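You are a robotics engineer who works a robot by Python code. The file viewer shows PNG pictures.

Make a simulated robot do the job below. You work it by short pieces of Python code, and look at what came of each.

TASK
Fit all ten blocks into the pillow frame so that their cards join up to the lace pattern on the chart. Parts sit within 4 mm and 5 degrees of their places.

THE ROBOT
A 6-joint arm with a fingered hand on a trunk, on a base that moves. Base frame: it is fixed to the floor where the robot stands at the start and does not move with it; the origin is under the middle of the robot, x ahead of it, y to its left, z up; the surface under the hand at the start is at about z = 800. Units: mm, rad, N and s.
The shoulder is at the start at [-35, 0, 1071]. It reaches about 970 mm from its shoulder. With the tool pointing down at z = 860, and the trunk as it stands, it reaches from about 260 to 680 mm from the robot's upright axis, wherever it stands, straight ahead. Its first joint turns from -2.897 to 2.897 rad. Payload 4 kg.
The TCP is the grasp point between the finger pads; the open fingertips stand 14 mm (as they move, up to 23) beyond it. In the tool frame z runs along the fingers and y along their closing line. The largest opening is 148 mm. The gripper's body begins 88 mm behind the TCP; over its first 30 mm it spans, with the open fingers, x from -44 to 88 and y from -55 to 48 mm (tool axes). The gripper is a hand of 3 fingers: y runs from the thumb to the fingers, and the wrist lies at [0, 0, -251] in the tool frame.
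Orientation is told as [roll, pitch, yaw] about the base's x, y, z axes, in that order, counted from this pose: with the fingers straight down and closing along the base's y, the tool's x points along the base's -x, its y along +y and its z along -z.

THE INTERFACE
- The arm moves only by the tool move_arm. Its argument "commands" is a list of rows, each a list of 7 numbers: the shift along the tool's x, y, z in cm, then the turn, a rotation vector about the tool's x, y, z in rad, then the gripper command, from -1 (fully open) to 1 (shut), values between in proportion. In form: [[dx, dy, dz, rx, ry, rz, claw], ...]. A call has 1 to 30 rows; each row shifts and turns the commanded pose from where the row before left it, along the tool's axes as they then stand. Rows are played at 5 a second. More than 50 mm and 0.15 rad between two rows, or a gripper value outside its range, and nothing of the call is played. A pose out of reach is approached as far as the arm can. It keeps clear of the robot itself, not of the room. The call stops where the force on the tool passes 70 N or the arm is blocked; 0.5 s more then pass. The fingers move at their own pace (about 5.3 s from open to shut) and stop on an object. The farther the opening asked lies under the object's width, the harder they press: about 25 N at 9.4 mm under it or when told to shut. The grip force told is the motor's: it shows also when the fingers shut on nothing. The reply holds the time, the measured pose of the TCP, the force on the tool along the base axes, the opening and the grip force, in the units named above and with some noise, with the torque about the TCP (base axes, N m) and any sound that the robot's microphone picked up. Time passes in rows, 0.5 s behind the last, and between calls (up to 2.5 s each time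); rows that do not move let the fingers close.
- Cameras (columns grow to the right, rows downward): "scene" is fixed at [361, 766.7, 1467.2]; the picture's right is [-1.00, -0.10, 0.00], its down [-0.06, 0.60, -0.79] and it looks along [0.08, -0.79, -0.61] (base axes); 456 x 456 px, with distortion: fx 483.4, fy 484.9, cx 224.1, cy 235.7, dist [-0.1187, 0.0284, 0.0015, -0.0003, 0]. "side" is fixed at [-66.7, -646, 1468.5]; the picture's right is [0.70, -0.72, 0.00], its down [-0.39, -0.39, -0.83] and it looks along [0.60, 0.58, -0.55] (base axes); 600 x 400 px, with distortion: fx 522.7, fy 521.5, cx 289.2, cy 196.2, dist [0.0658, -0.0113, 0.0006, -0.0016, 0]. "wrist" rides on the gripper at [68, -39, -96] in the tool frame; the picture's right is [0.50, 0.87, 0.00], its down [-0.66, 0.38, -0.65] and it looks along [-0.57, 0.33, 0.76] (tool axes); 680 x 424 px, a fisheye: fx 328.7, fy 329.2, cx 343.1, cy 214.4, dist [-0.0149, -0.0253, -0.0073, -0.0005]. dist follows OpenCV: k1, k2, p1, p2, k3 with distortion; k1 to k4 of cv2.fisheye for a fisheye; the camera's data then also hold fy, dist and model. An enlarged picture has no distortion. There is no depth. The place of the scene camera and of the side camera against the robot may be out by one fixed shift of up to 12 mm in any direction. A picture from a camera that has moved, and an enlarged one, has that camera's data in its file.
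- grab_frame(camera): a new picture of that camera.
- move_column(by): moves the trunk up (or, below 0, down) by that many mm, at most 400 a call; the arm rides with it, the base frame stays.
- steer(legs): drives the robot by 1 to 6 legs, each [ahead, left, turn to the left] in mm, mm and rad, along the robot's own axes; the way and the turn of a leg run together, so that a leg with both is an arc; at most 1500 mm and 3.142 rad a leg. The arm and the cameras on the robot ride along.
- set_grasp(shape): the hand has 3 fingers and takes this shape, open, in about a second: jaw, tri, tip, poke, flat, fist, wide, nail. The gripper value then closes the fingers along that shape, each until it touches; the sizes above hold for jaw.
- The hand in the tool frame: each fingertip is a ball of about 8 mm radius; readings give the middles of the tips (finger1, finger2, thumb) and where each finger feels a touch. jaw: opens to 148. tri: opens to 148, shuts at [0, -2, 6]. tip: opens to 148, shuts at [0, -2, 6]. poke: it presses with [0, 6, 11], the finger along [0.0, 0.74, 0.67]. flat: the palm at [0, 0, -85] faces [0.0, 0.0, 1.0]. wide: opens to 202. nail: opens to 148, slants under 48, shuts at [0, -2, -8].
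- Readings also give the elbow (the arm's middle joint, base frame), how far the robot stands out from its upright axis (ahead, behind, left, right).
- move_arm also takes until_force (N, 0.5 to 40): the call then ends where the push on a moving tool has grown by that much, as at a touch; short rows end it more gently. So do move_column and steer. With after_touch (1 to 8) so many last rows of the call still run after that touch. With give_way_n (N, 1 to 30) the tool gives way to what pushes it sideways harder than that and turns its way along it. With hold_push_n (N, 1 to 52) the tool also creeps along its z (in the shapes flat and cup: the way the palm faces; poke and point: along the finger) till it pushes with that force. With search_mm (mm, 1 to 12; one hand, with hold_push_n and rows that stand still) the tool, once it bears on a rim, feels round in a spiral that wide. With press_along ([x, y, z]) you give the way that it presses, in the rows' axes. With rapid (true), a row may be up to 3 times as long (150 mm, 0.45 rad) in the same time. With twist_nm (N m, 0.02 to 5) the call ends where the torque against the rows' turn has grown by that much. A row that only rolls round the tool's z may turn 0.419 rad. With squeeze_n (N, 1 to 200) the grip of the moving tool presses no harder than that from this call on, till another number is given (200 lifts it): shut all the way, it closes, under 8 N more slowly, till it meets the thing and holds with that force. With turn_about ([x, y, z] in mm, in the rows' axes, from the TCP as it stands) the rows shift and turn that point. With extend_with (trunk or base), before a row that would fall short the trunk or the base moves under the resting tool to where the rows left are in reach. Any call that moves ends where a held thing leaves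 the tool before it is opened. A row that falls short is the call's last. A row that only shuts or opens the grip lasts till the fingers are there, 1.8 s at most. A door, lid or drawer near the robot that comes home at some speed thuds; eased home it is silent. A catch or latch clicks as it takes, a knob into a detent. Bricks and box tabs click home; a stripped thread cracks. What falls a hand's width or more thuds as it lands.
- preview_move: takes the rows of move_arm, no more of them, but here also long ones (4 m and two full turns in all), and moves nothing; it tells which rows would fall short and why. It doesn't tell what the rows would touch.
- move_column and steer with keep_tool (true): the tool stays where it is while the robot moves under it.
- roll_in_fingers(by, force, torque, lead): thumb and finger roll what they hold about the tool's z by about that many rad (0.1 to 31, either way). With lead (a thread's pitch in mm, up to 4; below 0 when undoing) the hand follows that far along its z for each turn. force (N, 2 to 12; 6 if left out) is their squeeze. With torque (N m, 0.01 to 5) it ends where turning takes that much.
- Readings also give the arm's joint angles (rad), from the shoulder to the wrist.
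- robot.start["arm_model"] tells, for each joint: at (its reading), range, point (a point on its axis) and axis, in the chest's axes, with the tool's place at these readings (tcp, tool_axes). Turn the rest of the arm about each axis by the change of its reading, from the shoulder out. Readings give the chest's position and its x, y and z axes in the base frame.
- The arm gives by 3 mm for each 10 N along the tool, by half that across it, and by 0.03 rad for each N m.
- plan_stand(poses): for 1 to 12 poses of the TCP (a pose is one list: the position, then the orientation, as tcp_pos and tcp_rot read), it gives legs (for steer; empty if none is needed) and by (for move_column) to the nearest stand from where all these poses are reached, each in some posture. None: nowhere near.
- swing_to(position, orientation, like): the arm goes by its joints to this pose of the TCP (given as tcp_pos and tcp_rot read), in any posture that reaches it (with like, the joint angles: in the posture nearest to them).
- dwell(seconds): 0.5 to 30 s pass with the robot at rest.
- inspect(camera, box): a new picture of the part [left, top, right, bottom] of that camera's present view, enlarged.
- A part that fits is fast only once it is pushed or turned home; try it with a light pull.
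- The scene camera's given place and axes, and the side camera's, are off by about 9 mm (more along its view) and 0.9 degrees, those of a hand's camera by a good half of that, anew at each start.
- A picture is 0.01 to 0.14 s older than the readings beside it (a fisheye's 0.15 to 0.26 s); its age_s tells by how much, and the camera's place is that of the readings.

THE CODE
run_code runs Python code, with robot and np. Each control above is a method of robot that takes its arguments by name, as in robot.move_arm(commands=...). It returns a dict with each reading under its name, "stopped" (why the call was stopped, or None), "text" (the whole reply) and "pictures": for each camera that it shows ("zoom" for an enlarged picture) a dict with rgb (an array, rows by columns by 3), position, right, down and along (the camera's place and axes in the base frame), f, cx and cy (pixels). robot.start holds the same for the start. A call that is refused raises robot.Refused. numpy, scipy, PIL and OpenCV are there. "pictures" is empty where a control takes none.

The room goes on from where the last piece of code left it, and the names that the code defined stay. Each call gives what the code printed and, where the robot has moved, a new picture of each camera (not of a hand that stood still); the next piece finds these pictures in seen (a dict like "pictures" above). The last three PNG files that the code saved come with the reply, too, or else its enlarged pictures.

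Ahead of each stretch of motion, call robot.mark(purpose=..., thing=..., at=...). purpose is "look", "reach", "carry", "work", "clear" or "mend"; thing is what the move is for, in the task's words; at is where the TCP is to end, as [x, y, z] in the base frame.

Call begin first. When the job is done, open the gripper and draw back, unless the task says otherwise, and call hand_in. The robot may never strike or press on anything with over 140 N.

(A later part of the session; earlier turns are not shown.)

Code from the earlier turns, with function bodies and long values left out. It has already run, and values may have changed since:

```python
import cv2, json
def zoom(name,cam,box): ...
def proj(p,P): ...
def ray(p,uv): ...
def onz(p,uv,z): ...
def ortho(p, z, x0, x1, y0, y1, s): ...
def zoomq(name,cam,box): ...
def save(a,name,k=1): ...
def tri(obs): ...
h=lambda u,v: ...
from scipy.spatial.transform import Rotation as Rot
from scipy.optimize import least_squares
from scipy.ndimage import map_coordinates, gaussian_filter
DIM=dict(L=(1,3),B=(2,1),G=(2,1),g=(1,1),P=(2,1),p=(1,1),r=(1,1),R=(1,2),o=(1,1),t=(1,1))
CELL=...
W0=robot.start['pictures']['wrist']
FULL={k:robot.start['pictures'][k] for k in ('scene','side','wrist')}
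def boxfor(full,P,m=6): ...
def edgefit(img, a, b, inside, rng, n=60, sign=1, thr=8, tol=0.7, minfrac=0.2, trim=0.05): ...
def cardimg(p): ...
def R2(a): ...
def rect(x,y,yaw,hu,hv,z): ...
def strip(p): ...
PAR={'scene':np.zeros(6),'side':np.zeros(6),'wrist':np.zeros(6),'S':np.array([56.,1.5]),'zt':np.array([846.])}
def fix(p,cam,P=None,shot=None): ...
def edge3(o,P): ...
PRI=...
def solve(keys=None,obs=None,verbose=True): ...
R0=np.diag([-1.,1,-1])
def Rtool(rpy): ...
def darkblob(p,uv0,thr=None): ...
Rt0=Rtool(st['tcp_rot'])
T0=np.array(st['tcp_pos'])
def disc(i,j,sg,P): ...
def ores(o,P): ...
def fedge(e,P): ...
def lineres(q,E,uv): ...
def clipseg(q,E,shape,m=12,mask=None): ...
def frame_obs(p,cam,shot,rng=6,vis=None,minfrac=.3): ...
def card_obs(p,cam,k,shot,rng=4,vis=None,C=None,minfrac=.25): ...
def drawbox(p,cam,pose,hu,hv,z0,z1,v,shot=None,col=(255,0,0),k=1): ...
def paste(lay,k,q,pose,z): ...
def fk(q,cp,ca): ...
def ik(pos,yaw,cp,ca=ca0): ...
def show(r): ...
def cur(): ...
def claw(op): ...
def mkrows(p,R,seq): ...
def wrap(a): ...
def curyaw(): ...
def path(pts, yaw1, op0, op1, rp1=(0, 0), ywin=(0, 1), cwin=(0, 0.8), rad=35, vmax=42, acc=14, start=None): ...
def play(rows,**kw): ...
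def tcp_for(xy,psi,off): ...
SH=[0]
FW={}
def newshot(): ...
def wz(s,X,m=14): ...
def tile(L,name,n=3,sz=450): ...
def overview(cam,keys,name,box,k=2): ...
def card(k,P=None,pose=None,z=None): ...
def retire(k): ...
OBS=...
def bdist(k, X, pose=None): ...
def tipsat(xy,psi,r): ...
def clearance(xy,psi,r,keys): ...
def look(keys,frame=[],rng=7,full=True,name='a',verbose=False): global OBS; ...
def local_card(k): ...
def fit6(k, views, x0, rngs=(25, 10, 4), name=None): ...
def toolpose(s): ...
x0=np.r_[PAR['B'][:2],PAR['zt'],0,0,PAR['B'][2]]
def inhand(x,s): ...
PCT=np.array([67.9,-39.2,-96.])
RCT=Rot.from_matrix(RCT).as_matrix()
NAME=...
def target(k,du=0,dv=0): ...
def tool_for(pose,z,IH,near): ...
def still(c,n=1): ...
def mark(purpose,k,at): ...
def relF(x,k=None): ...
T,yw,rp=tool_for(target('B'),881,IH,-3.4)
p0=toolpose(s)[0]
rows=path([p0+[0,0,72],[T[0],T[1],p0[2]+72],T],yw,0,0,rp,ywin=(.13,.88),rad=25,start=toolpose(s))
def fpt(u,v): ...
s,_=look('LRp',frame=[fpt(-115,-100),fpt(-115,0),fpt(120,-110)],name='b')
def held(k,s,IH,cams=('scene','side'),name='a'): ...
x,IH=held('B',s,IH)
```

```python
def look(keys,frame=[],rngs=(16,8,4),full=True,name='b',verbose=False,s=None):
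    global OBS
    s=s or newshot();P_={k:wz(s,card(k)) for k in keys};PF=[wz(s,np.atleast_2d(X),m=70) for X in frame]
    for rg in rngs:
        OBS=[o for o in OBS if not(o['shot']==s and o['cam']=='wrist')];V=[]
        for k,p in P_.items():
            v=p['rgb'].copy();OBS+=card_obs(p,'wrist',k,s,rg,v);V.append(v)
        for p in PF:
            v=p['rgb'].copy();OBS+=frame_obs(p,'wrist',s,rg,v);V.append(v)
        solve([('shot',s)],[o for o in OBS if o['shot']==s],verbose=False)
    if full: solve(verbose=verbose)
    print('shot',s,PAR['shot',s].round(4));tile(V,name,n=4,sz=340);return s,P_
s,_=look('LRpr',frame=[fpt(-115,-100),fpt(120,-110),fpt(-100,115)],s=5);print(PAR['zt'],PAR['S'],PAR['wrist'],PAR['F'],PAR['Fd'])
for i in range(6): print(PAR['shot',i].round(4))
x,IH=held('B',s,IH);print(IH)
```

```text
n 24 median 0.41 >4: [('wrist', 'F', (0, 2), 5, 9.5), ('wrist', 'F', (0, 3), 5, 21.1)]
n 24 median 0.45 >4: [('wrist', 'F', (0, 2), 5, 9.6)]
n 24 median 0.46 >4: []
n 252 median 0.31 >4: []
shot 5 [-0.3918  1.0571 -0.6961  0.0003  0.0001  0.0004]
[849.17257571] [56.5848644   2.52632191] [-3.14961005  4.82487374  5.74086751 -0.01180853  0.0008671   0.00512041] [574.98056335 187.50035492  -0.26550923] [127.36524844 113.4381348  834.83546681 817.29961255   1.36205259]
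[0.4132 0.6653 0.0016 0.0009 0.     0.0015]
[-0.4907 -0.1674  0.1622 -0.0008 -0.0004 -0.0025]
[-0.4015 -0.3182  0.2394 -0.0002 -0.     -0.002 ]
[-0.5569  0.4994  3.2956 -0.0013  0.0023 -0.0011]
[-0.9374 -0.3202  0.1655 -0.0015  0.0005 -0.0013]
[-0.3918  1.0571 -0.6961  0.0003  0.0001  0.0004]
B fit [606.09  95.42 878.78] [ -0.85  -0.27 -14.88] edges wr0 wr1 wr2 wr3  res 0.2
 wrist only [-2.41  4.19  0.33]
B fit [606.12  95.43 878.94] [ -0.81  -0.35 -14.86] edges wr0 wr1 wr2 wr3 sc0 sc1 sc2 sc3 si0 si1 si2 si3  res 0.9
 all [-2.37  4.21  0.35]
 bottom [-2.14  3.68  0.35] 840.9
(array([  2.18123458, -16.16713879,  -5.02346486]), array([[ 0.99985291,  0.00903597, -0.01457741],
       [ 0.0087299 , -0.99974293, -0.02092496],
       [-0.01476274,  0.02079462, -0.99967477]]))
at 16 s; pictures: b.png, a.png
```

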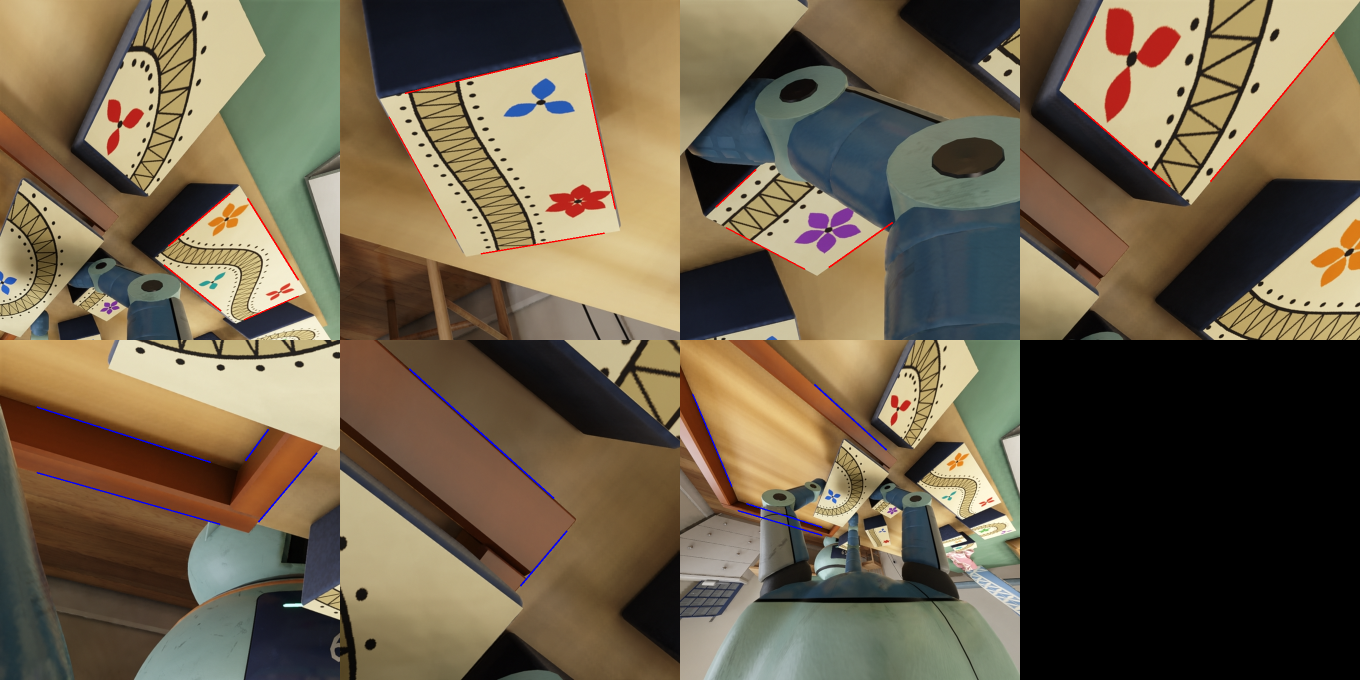

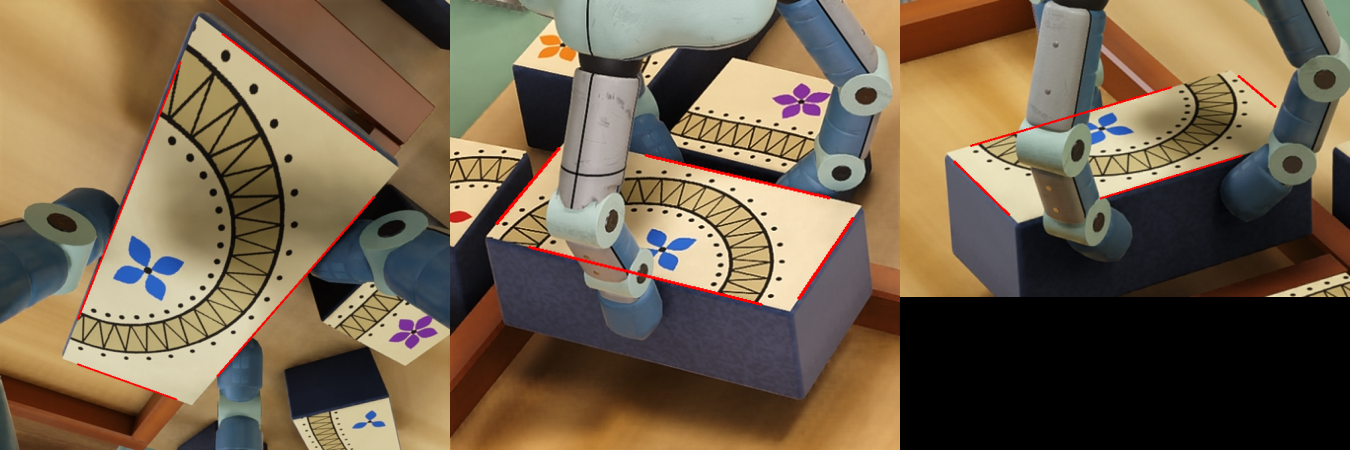

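```python
ZS=855.2
T1,yw,rp=tool_for(target('B',-.7,.7),869,IH,curyaw());T2,yw,rp=tool_for(target('B',.6,-.6),ZS,IH,curyaw())
mark('carry','B',T2)
rows=path([T1,T2],yw,0,0,rp,ywin=(0,.5),rad=4,start=toolpose(s),vmax=7);print(len(rows))
r=play(rows+still(1,2),until_force=6)
s,_=look('Rp',frame=[fpt(-115,-100),fpt(120,-110)],full=False)
x,IH=held('B',s,IH);print(IH)
```

```text
4
t: 17.9 | tcp_pos: [602.5, 75.7, 851.8] | tcp_rot: [-0.023, -0.015, 2.881] | force: [-0.1, -0.8, 1.7] | mean force: [-0.86, 0.6, 4.16] | moment: [-0.05, -0.04, 0.05] | finger_gap: 66.7 | grasp_force: 12.1 | shape: jaw | fingertips: [[27.3, 17.5, 5.0], [-24.9, 17.8, 5.1], [0.1, -48.7, 6.6]] | touch: [[26.9, 12.3, 4.9], [-25.2, 12.0, 5.3], [-0.2, -44.3, 6.3]] | joint angles: [-0.126, 0.599, 0.0, 1.566, 0.007, 0.813, 1.95] | joints allow a turn about the tool's z of: [1.047, -4.887] | robot x, y, heading: [81.0, -1.8, -0.002] | chest position: [15.3, -0.5, 1076.3] | stopped in row 6: the force on the tool changed by as much as was asked; the commanded pose now lies on the row's line, as far along as the tool got
n 12 median 0.41 >4: []
n 12 median 0.36 >4: []
n 12 median 0.37 >4: []
shot 6 [-0.0302  0.6156  0.4793  0.0016 -0.0002 -0.0008]
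B fit [607.82  90.64 857.16] [  0.43   0.07 -15.37] edges wr0 wr1 wr2 wr3  res 0.2
 wrist only [ 0.52  0.03 -0.15]
B fit [607.85  90.65 857.32] [  0.52  -0.05 -15.34] edges wr0 wr1 wr2 wr3 sc0 sc1 sc2 sc3 si0 si1 si2 si3  res 1.4
 all [ 0.54  0.04 -0.13]
 bottom [ 0.58  0.38 -0.13] 819.3
(array([  2.04156647, -16.40390814,  -4.88139199]), array([[ 0.99984049,  0.00922837, -0.01529141],
       [ 0.00901979, -0.9998661 , -0.01365385],
       [-0.01541536,  0.01351374, -0.99978985]]))
at 18 s; pictures: scene, wrist, side, b.png, a.png
```

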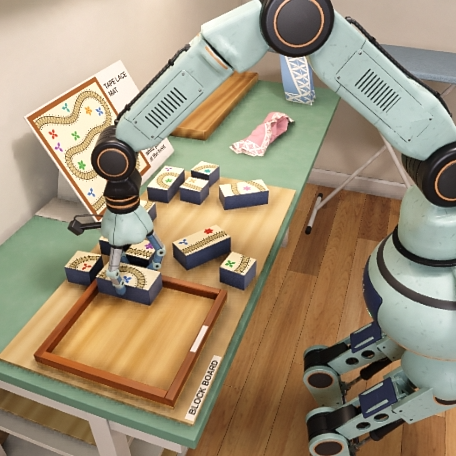

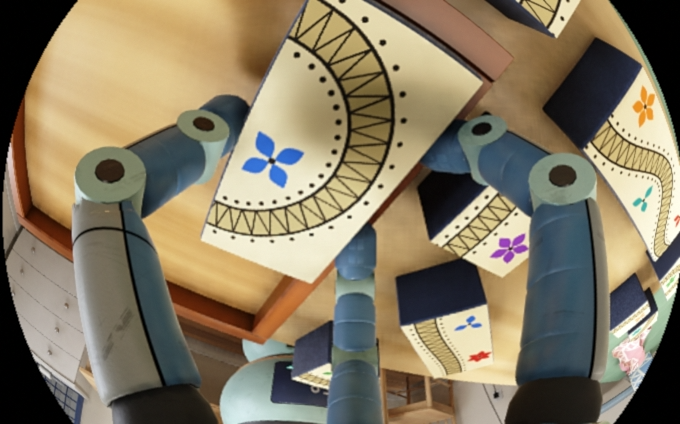

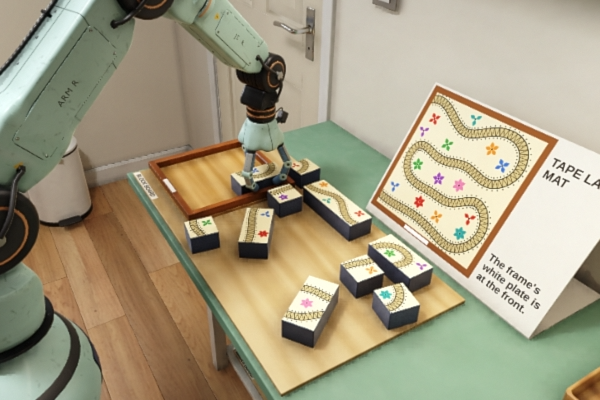

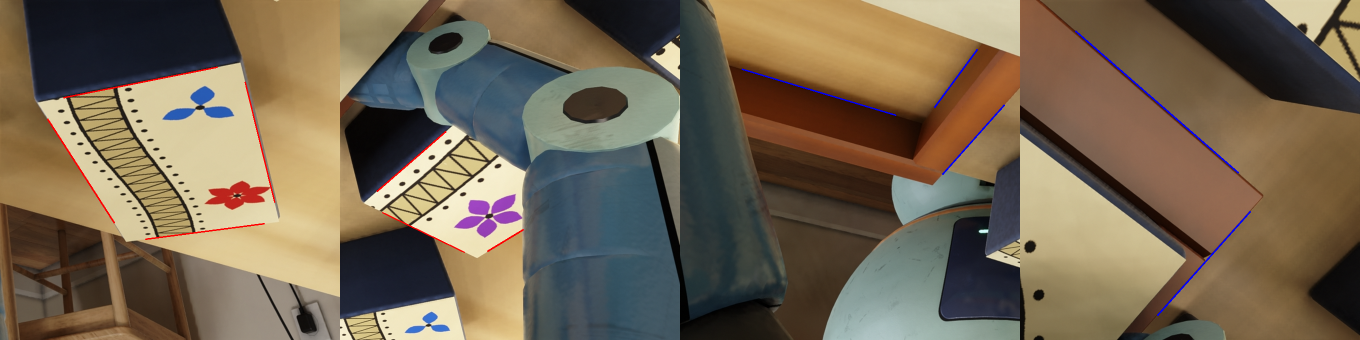

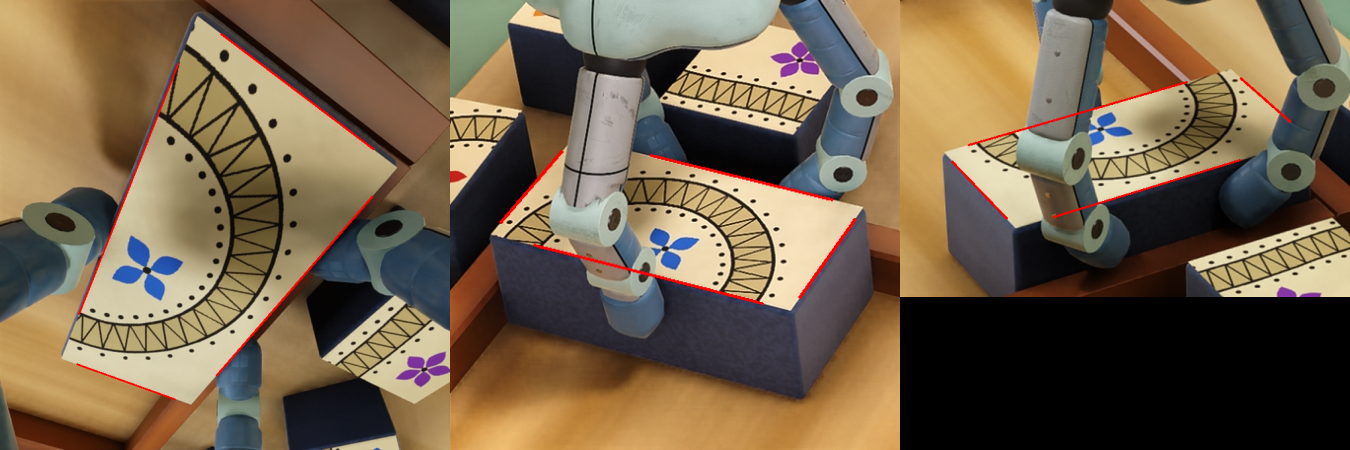

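```python
ZS=857.2;PAR['dz'][0]=8.
p0=toolpose(s)[0];mark('clear','B',p0+[0,0,45])
r=play(still(claw(92)))
psi=PAR['L'][2]-1.5*np.pi;g=np.r_[tcp_for(PAR['L'][:2],psi,(0,-12.6)),874];clearance(g[:2],psi,55,'LprG')
mark('reach','L',g-[0,0,27])
rows=path([p0+[0,0,52],[g[0],g[1],p0[2]+52],g],psi,92,96,ywin=(.12,.88),rad=25,start=toolpose(s));print(len(rows),g,psi)
r=play(rows+still(claw(96),2))
def seated(k,cams=('scene','side'),x0=None,s=None,name='a',rngs=(14,8,4)):
    x0=np.r_[target(k)[:2],ZS,0,0,PAR['F'][2]] if x0 is None else x0
    C=card(k,pose=x0[[0,1,5]],z=x0[2])
    views=[(wz(s,C),c,s) if c=='wrist' else (zoomq('x',c,boxfor(fix(FULL[c],c),C)),c,None) for c in cams]
    x=fit6(k,views,x0,rngs=rngs,name=name);print('  in frame',k,relF(x,k),'z',x[2].round(2));PAR[k+'f']=x[[0,1,5]];return x,views
x,vw=seated('B')
```

```text
t: 19.1 | tcp_pos: [602.5, 76.8, 851.8] | tcp_rot: [-0.025, -0.015, 2.881] | force: [-0.1, 0.1, -0.2] | mean force: [0.11, -0.01, 0.84] | moment: [0.02, 0.02, 0.03] | finger_gap: 93.5 | grasp_force: 0.0 | shape: jaw | fingertips: [[46.3, 26.8, 5.9], [-45.5, 27.1, 5.8], [-0.1, -54.9, 5.8]] | joint angles: [-0.126, 0.599, 0.0, 1.566, 0.009, 0.812, 1.948] | joints allow a turn about the tool's z of: [1.047, -4.887] | robot x, y, heading: [81.0, -1.8, -0.002] | chest position: [15.5, -0.5, 1076.3]
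  tip gaps to L [4.4 4.4 6.7]
15 [ 664.97508136 -100.79006735  874.        ] -1.8187083960928896
t: 22.6 | tcp_pos: [666.0, -100.9, 872.6] | tcp_rot: [0.002, 0.003, -1.82] | force: [-0.2, -0.4, 0.8] | mean force: [0.05, 0.43, -0.71] | moment: [-0.04, 0.02, -0.03] | finger_gap: 95.7 | grasp_force: 0.0 | shape: jaw | fingertips: [[48.0, 28.4, 6.2], [-48.2, 27.8, 5.6], [-1.3, -55.8, 6.2]] | joint angles: [0.168, 0.728, 0.0, 1.236, 0.038, 1.009, 0.066] | joints allow a turn about the tool's z of: [2.793, -2.967] | robot x, y, heading: [81.0, -1.8, -0.002] | chest position: [15.5, -0.5, 1076.3]
B fit [607.97  91.44 857.18] [  0.06  -0.03 -15.48] edges sc0 sc1 sc2 sc3 si0 si1 si2 si3  res 1.4
  in frame B [ 0.45  0.84 -0.27] z 857.18
at 23 s; pictures: scene, wrist, side, a.png
```

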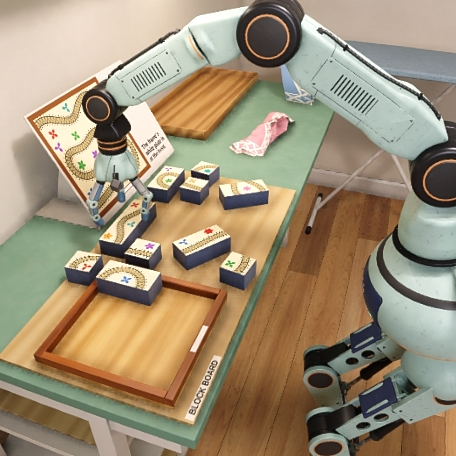

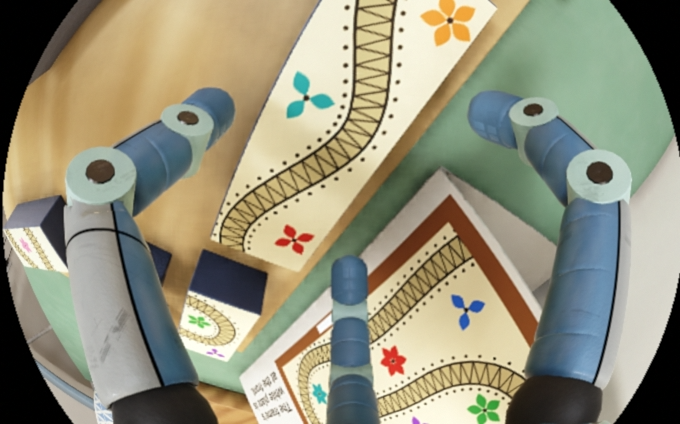

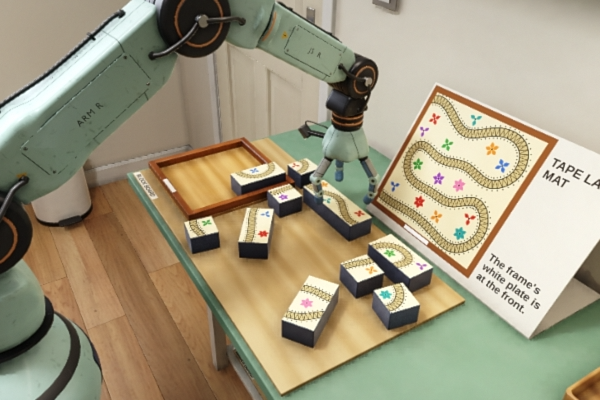

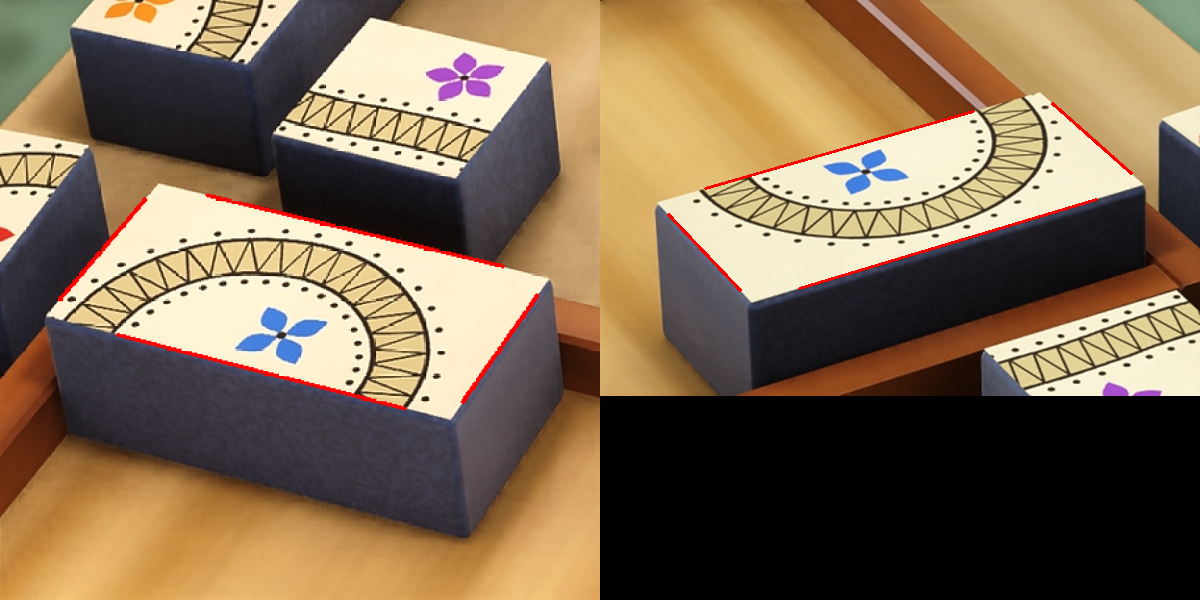

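```python
def addseated(k,views):
    global OBS
    for p,c,s_ in views: OBS+=card_obs(p,c,k+'f',s_ if c=='wrist' else -1,3)
addseated('B',vw)
s,_=look('LG')
def pick(k,psi,off,op,depth=2,sq=12,mingap=1.5):
    psi=psi;g=np.r_[tcp_for(PAR[k][:2],psi,off),PAR['zt'][0]-depth]
    n=sum(1 for o in OBS if o['shot']==SH[0] and o.get('obj')==k and np.abs(ores(o,PAR)).max()<4);print('edges seen',n,'to',g.round(1));assert n>=3
    mark('reach',k,g)
    r=play(path([g],psi,op,op,start=toolpose(SH[0])),until_force=5)
    if not r['stopped']: r=play(still(1,2),squeeze_n=sq)
    return r
def gripped(k):
    s=newshot();x0=np.r_[PAR[k][:2],PAR['zt'],0,0,PAR[k][2]];print('was',x0[:3].round(2),np.degrees(x0[5]).round(2))
    PAR['shot',s]=PAR['shot',s-1].copy()
    x=fit6(k,[(wz(s,card(k),m=30),'wrist',s)],x0,rngs=(35,12,4),name='a');IH=inhand(x,s);print(IH[0].round(2));return s,IH
r=pick('L',PAR['L'][2]-1.5*np.pi,(0,-13),96)
s,IH=gripped('L')
```

```text
n 8 median 0.37 >4: []
n 8 median 0.4 >4: []
n 8 median 0.37 >4: []
n 280 median 0.34 >4: [('wrist', 'J', (2, 1, 1), 0, 4.5)]
shot 7 [-0.3353 -0.5745  0.0021  0.0005  0.0008  0.0007]
edges seen 4 to [ 665.5 -100.7  847.1]
t: 24.0 | tcp_pos: [665.3, -100.0, 847.8] | tcp_rot: [0.002, 0.003, -1.823] | force: [-0.1, 0.2, 0.0] | moment: [-0.01, 0.01, 0.0] | finger_gap: 95.7 | grasp_force: 0.0 | shape: jaw | fingertips: [[48.0, 28.4, 6.2], [-48.2, 27.8, 5.6], [-1.3, -55.8, 6.2]] | joint angles: [0.164, 0.759, 0.0, 1.253, 0.038, 0.96, 0.066] | joints allow a turn about the tool's z of: [2.793, -2.967] | robot x, y, heading: [81.0, -1.8, -0.002] | chest position: [15.5, -0.5, 1076.3]
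t: 26.5 | tcp_pos: [665.3, -100.2, 847.8] | tcp_rot: [-0.006, 0.0, -1.822] | force: [0.2, -0.8, -0.2] | mean force: [-0.06, -0.01, -0.08] | moment: [0.03, -0.03, 0.0] | finger_gap: 66.7 | grasp_force: 11.6 | shape: jaw | fingertips: [[28.0, 18.4, 3.8], [-26.9, 18.8, 3.7], [-0.1, -46.7, 5.9]] | touch: [[27.7, 14.7, 4.0], [-26.4, 13.8, 5.1], [0.7, -42.6, 5.6]] | joint angles: [0.164, 0.764, 0.0, 1.243, 0.035, 0.974, 0.07] | joints allow a turn about the tool's z of: [2.793, -2.967] | robot x, y, heading: [81.0, -1.8, -0.002] | chest position: [15.5, -0.5, 1076.3]
was [652.92 -97.53 849.11] 165.86
L fit [651.45 -97.63 849.1 ] [ -0.03   0.3  165.27] edges wr0 wr1 wr2 wr3  res 0.2
[  0.47 -14.37  -1.68]
at 26 s; pictures: scene, wrist, side, b.png, a.png
```

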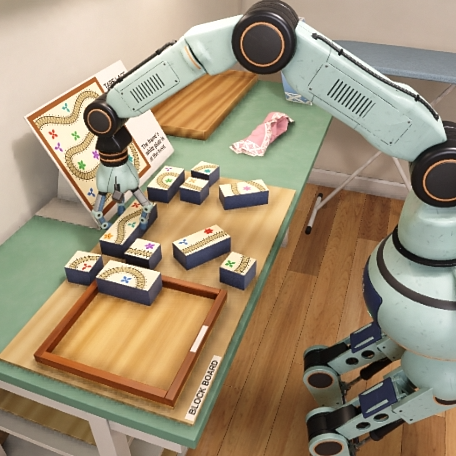

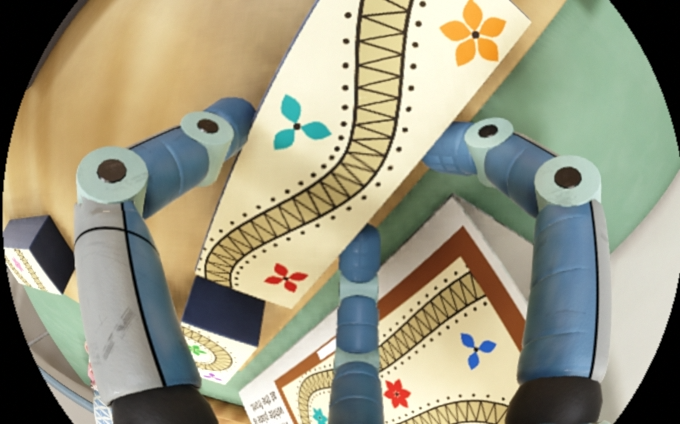

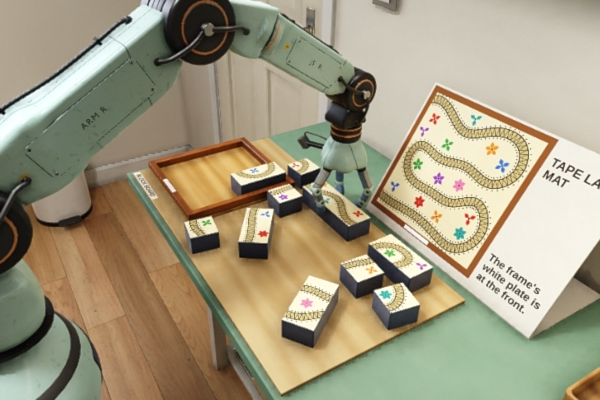

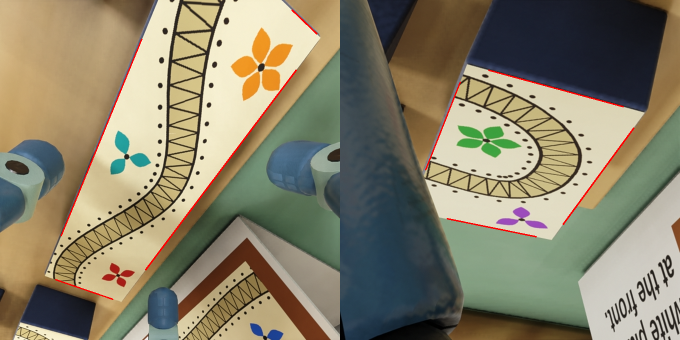

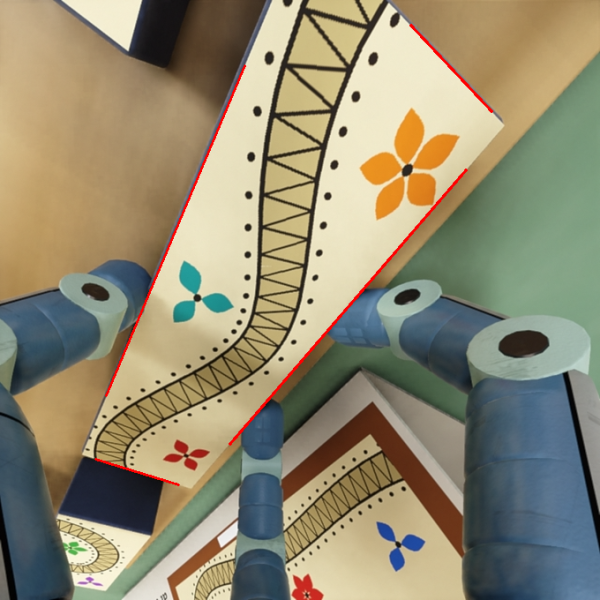

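```python
def carry(k,s,IH,near,off,z,lift=78,ywin=(.15,.85)):
    T,yw,rp=tool_for(target(k,*off),z,IH,near);print(T.round(1),round(yw,3),rp.round(3))
    mark('carry',k,tool_for(target(k),ZS,IH,near)[0]);p0=toolpose(s)[0]
    rows=path([p0+[0,0,lift],[T[0],T[1],p0[2]+lift],T],yw,0,0,rp,ywin=ywin,rad=25,start=toolpose(s));print(len(rows))
    r=play(rows+still(1,min(2,30-len(rows))));return r
r=carry('L',s,IH,1.3,(-3,6),884)
s,_=look(['Bf'],frame=[fpt(115,115),fpt(-100,115),fpt(0,115)])
x,IH=held('L',s,IH);print(IH)
```

```text
[649.  203.4 882.2] 1.316 [-0.009  0.001]
28
t: 32.6 | tcp_pos: [649.7, 206.5, 879.3] | tcp_rot: [-0.008, 0.002, 1.317] | force: [0.2, -1.1, -1.3] | mean force: [0.48, 0.38, -1.01] | moment: [-0.03, 0.0, -0.03] | finger_gap: 67.1 | grasp_force: 11.3 | shape: jaw | fingertips: [[29.0, 18.3, 4.8], [-26.1, 17.7, 4.6], [-0.1, -48.8, 5.7]] | touch: [[28.5, 11.5, 5.9], [-26.1, 11.6, 5.3], [0.1, -43.9, 5.9]] | joint angles: [-0.344, 0.749, 0.0, 1.183, -0.075, 1.044, -2.512] | joints allow a turn about the tool's z of: [5.411, -0.349] | robot x, y, heading: [81.0, -1.8, -0.002] | chest position: [15.6, -0.5, 1076.3]
n 9 median 0.36 >4: []
n 9 median 0.31 >4: []
n 9 median 0.27 >4: []
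n 289 median 0.33 >4: [('wrist', 'J', (2, 1, 1), 0, 5.2)]
shot 9 [ 0.3719  0.2288  0.3567  0.0001  0.0005 -0.0009]
L fit [664.12 201.31 881.85] [  0.03  -0.03 -14.75] edges wr0 wr1 wr2 wr3  res 0.1
 wrist only [-1.98  8.43  0.36]
L fit [664.05 201.42 881.89] [ -0.06  -0.08 -14.68] edges wr0 wr1 wr2 wr3 sc0 sc2 sc3 si0 si1 si2 si3  res 5.5
 all [-2.08  8.52  0.43]
 bottom [-2.02  8.48  0.43] 843.9
(array([  0.47600314, -16.37458117,  -1.42771723]), array([[ 0.00189841, -0.99999375,  0.00298209],
       [-0.99998972, -0.00191067, -0.0041118 ],
       [ 0.00411747, -0.00297425, -0.9999871 ]]))
at 33 s; pictures: scene, wrist, side, b.png, a.png
```

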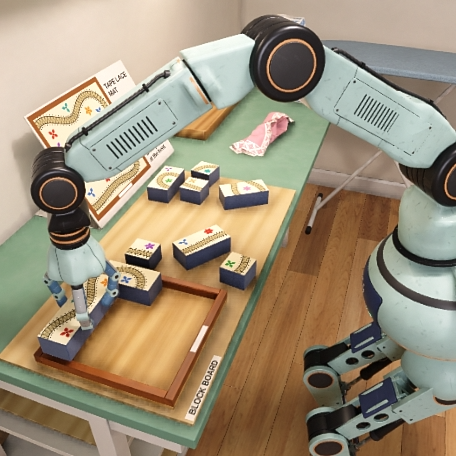

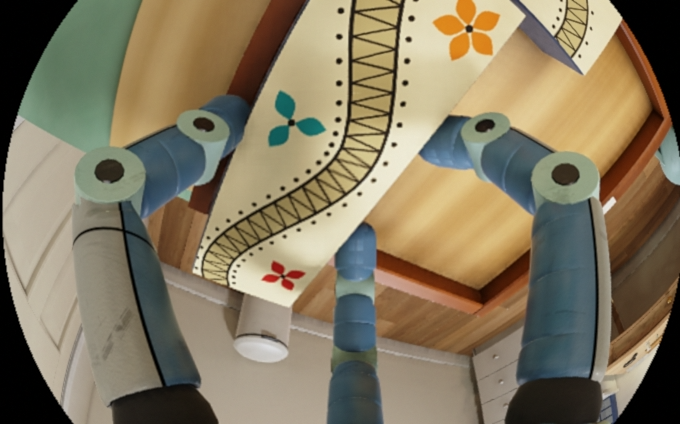

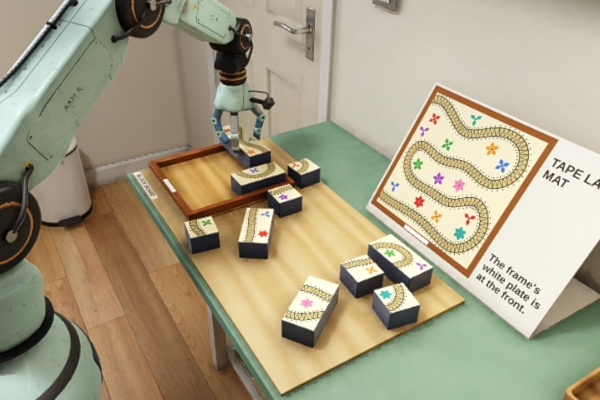

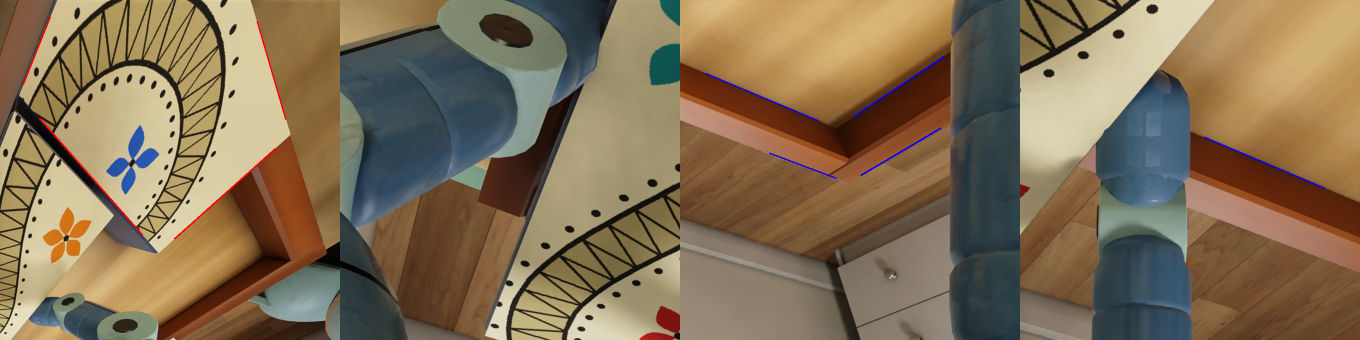

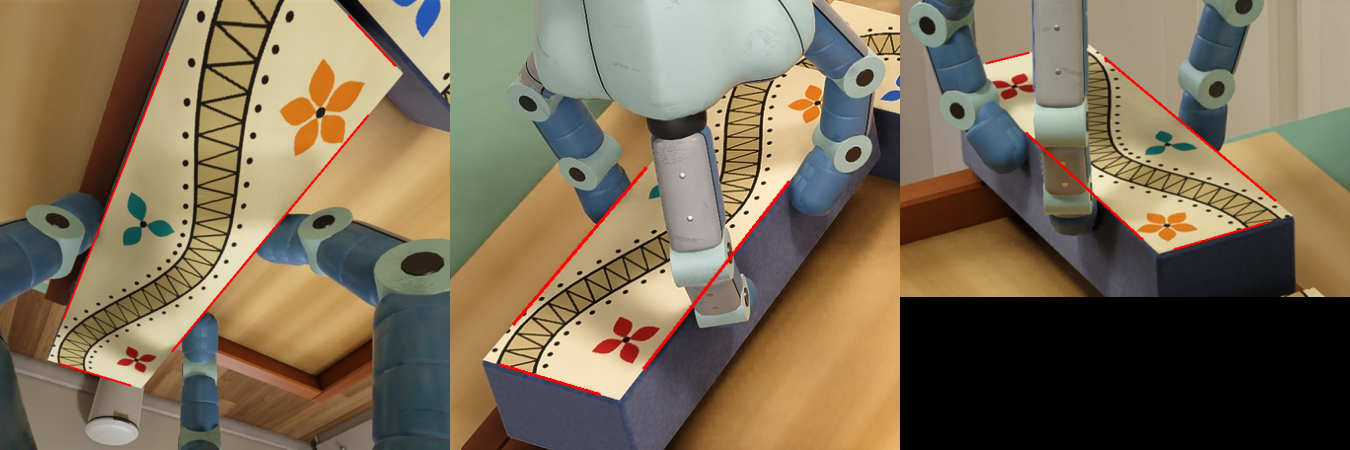

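```python
def lower(k,s,IH,wps,vmax=6,uf=6,tail=2):
    Ts=[tool_for(target(k,u,v),z,IH,curyaw()) for u,v,z in wps];T,yw,rp=Ts[-1]
    mark('carry',k,T)
    p0,Rs=toolpose(s);W=np.array([p0]+[t[0] for t in Ts]);Rg=Rtool([*rp,yw]);seq=[]
    for i in range(len(W)-1):
        n=int(np.ceil(np.linalg.norm(W[i+1]-W[i])/vmax))
        for j in range(1,n+1):
            R=Rg if i else Rs@Rot.from_rotvec(Rot.from_matrix(Rs.T@Rg).as_rotvec()*j/n).as_matrix()
            seq.append((W[i]+(W[i+1]-W[i])*j/n,R,1))
    return play(mkrows(p0,Rs,seq)+still(1,tail),until_force=uf)
r=lower('L',s,IH,[(-1,-1.1,879.5),(-.7,-1.2,869),(.3,-1.2,ZS)])
s,_=look([],frame=[fpt(-100,115),fpt(0,115),fpt(115,-20),fpt(-100,-115)],full=False)
x,IH=held('L',s,IH);print(IH[0])
x,vw=seated('B',name='c')
```

```text
t: 34.5 | tcp_pos: [650.0, 196.4, 855.5] | tcp_rot: [-0.008, 0.0, 1.309] | force: [-2.4, 0.6, 0.5] | mean force: [-2.67, 0.47, 0.0] | moment: [0.04, 0.03, 0.02] | finger_gap: 67.1 | grasp_force: 11.8 | shape: jaw | fingertips: [[29.0, 18.3, 4.8], [-26.1, 17.7, 4.6], [-0.1, -48.8, 5.7]] | touch: [[29.4, 11.9, 4.8], [-26.0, 12.4, 5.2], [0.4, -43.6, 6.4]] | joint angles: [-0.325, 0.77, 0.0, 1.215, -0.073, 0.99, -2.519] | joints allow a turn about the tool's z of: [5.411, -0.349] | robot x, y, heading: [81.0, -1.8, -0.002] | chest position: [15.2, -0.4, 1076.3]
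n 7 median 0.43 >4: [('wrist', 'F', (0, 2), 10, 18.2)]
n 6 median 0.31 >4: []
n 7 median 0.44 >4: []
shot 10 [-0.3728 -0.2244  0.4266  0.0006  0.0018 -0.0016]
L fit [664.27 191.91 857.96] [  0.07   0.08 -15.1 ] edges wr0 wr1 wr2 wr3  res 0.1
 wrist only [ 0.61 -0.61  0.02]
L fit [664.27 191.83 857.92] [  0.17   0.03 -15.14] edges wr0 wr1 wr2 wr3 sc0 sc2 sc3 si0 si1 si2 si3  res 3.4
 all [ 0.63 -0.69 -0.03]
 bottom [ 0.61 -0.58 -0.03] 819.9
[  0.64810753 -16.33133087  -1.41078295]
B fit [607.09  90.18 857.23] [  0.07  -0.01 -15.07] edges sc1 sc2 sc3 si0 si1 si2 si3  res 1.3
  in frame B [ 0.22 -0.59  0.05] z 857.23
at 35 s; pictures: scene, wrist, side, b.png, a.png, c.png
```

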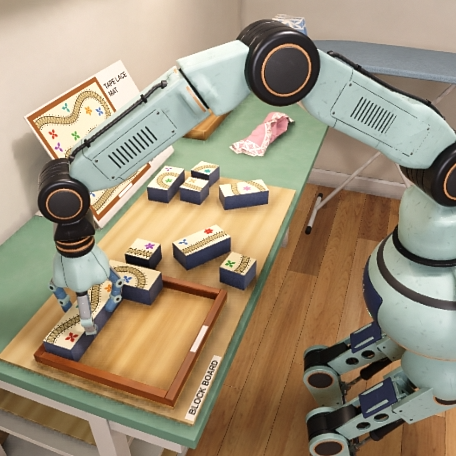

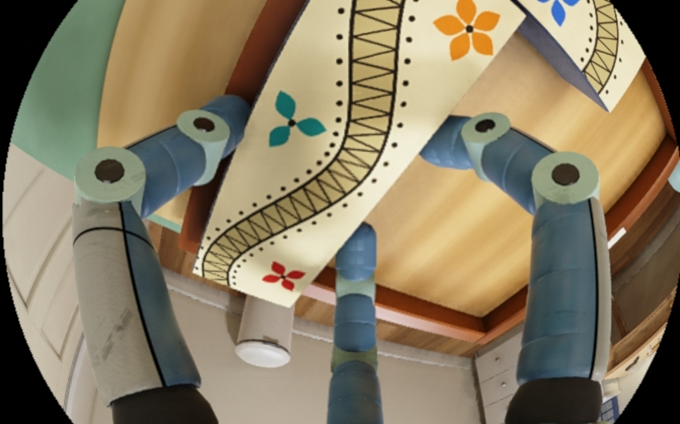

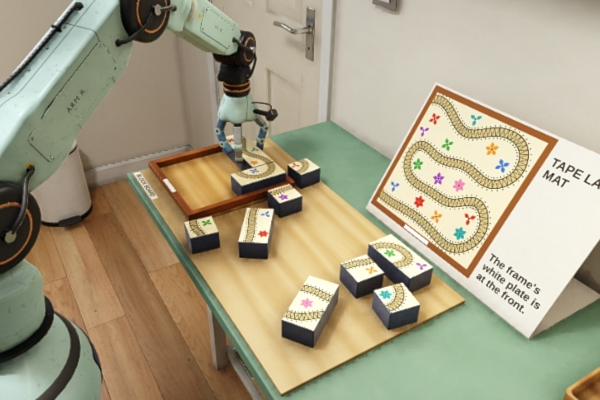

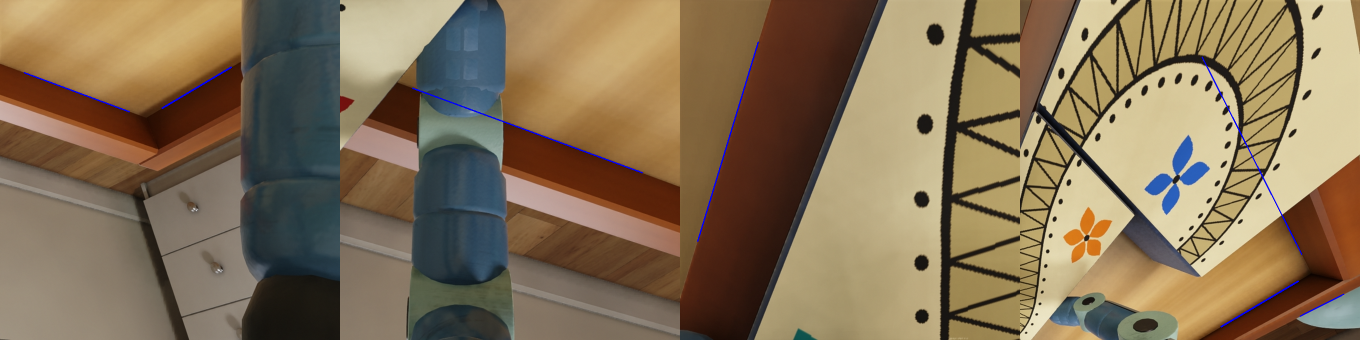

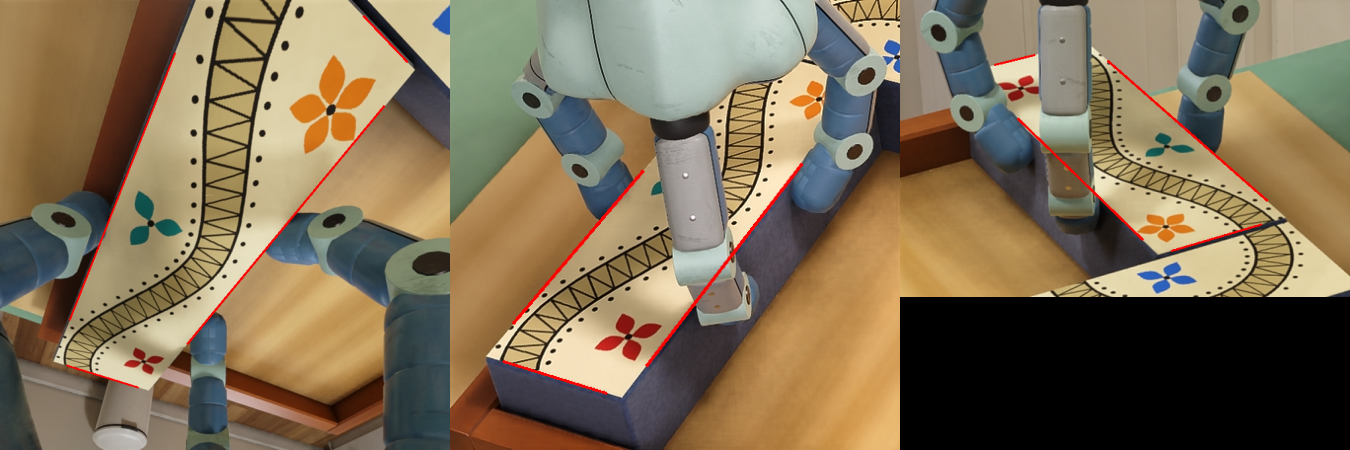

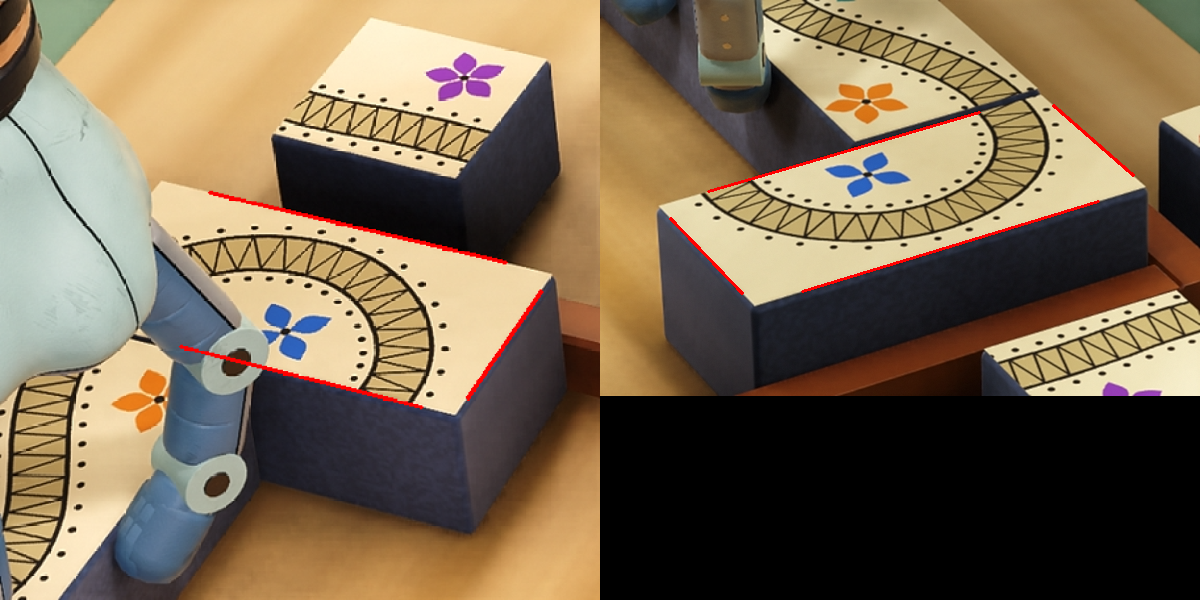

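```python
def dropobs(k):
    global OBS
    OBS=[o for o in OBS if o.get('obj')!=k]
dropobs('Bf')
def release_go(k,s,op,nk,psi,off,nop,down=0,lift=52,z=874):
    p0,R=toolpose(s);mark('clear',k,p0+[0,0,45])
    r=play([[0,0,down/10,0,0,0,claw(op)]]);p0=p0-[0,0,down]
    g=np.r_[tcp_for(PAR[nk][:2],psi,off),z];mark('reach',nk,[*g[:2],847])
    rows=path([p0+[0,0,lift],[g[0],g[1],p0[2]+lift],g],psi,op,nop,ywin=(.11,.92),cwin=(.15,.8),rad=25,start=(p0,R));print(len(rows),g.round(1),round(psi,3))
    if len(rows)>30: play(rows[:len(rows)-28]);rows=rows[len(rows)-28:]
    return play(rows+still(claw(nop),min(2,30-len(rows))))
psi=PAR['R'][2]-.5*np.pi;clearance(tcp_for(PAR['R'][:2],psi,(0,-13)),psi,55,'Rpg')
p0,R_=toolpose(s);g=np.r_[tcp_for(PAR['R'][:2],psi,(0,-13)),874]
print(len(path([p0+[0,0,52],[g[0],g[1],p0[2]+52],g],psi,92,94,ywin=(.11,.92),rad=25,start=(p0,R_))))
```

```text
tip gaps to R [4.8 4.8 6.3]
  tip gaps to p [ 22.2 117.3 103.1]
  tip gaps to g [123.8 102.8  28.7]
31
at 35 s; pictures: none, as the robot has not moved
```

```python
def path(pts,yaw1,op0,op1,rp1=(0,0),ywin=(0,1),cwin=(0,.8),rad=35,vmax=42,acc=16,start=None):
    p0,Rs=start or cur();yaw0_=curyaw();e0=Rot.from_matrix(Rs@R0).as_euler('xyz');yaw0_+=wrap(e0[2]-yaw0_)
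    W=[p0]+[np.array(x,float) for x in pts];C=[W[0]]
    for i in range(1,len(W)-1):
        a,b,c=W[i-1:i+2];la,lc=np.linalg.norm(a-b),np.linalg.norm(c-b)
        A=b+(a-b)/la*min(rad if i==1 else rad*1.5,la*(.9 if i==1 else .5));B=b+(c-b)/lc*min(rad*1.5 if i==1 else rad,lc*(.9 if i==len(W)-2 else .5))
        C+=[(1-t)**2*A+2*t*(1-t)*b+t*t*B for t in np.linspace(0,1,15)]
    C=np.array(C+[W[-1]]);s=np.r_[0,np.cumsum(np.linalg.norm(np.diff(C,axis=0),axis=1)+1e-9)];L=s[-1]
    u=np.linspace(0,1,600);lin=lambda w:np.clip((u-w[0])/(w[1]-w[0]),0,1)
    yf=gaussian_filter(lin(ywin),10,mode='nearest');yf=(yf-yf[0])/(yf[-1]-yf[0]);yw=yaw0_+(yaw1-yaw0_)*yf
    v=np.minimum(vmax,.147/(np.abs(np.gradient(yw,u*L))+1e-9));v=np.minimum(v,np.sqrt(2*acc*(np.minimum(u,1-u)*L+.2)))
    T=np.r_[0,np.cumsum(np.diff(u*L)/(.5*(v[1:]+v[:-1])))];n=int(np.ceil(T[-1]));us=np.interp(np.arange(1,n+1)/n*T[-1],T,u)
    seq=[(np.array([np.interp(x*L,s,C[:,j]) for j in range(3)]),Rtool([*(e0[:2]*(1-x)+np.array(rp1)*x),np.interp(x,u,yw)]),claw(op0+(op1-op0)*np.interp(x,u,lin(cwin)))) for x in us]
    return mkrows(p0,Rs,seq)
r=release_go('L',s,92,'R',psi,(0,-13),92,down=.6)
for k in 'BL':
    x,vw=seated(k,name='a' if k=='B' else 'c');addseated(k,vw)
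s,_=look('RoG')
```

```text
t: 36.0 | tcp_pos: [650.9, 194.4, 855.7] | tcp_rot: [-0.01, 0.0, 1.308] | force: [-0.2, 0.1, -0.6] | moment: [-0.02, -0.01, -0.02] | finger_gap: 93.4 | grasp_force: 0.0 | shape: jaw | fingertips: [[46.6, 26.8, 5.6], [-47.0, 27.5, 6.1], [0.4, -54.1, 6.2]] | joint angles: [-0.323, 0.77, 0.0, 1.218, -0.073, 0.986, -2.519] | joints allow a turn about the tool's z of: [5.411, -0.349] | robot x, y, heading: [81.0, -1.8, -0.002] | chest position: [15.5, -0.5, 1076.3]
30 [489.6 -48.8 874. ] -2.454
t: 42.4 | tcp_pos: [490.6, -49.6, 870.7] | tcp_rot: [-0.001, 0.004, -2.451] | force: [1.2, 0.8, 0.7] | moment: [0.01, -0.01, 0.01] | finger_gap: 93.0 | grasp_force: 0.0 | shape: jaw | fingertips: [[46.6, 26.8, 5.6], [-47.0, 27.5, 6.1], [0.4, -54.1, 6.2]] | joint angles: [0.117, 0.335, 0.0, 2.012, 0.038, 0.621, 0.735] | joints allow a turn about the tool's z of: [2.269, -3.665] | robot x, y, heading: [81.0, -1.8, -0.002] | chest position: [15.5, -0.4, 1076.3]
B fit [607.24  90.23 857.37] [ -0.02   0.05 -15.15] edges sc0 sc1 sc2 sc3  res 0.1
  in frame B [ 0.34 -0.51 -0.03] z 857.37
L fit [664.1  191.3  857.27] [ -0.    -0.07 -15.09] edges sc0 sc1 sc2 sc3 si2 si3  res 0.6
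  in frame L [ 0.6  -1.25  0.02] z 857.27
n 10 median 0.68 >4: []
n 10 median 0.64 >4: []
n 10 median 0.61 >4: []
n 305 median 0.35 >4: [('wrist', 'J', (2, 0, 1), 0, 4.1), ('wrist', 'J', (2, 1, 1), 0, 5.5)]
shot 11 [-0.2531  0.4746  1.5816  0.0007  0.0002 -0.0028]
at 42 s; pictures: scene, wrist, side, a.png, c.png, b.png
```

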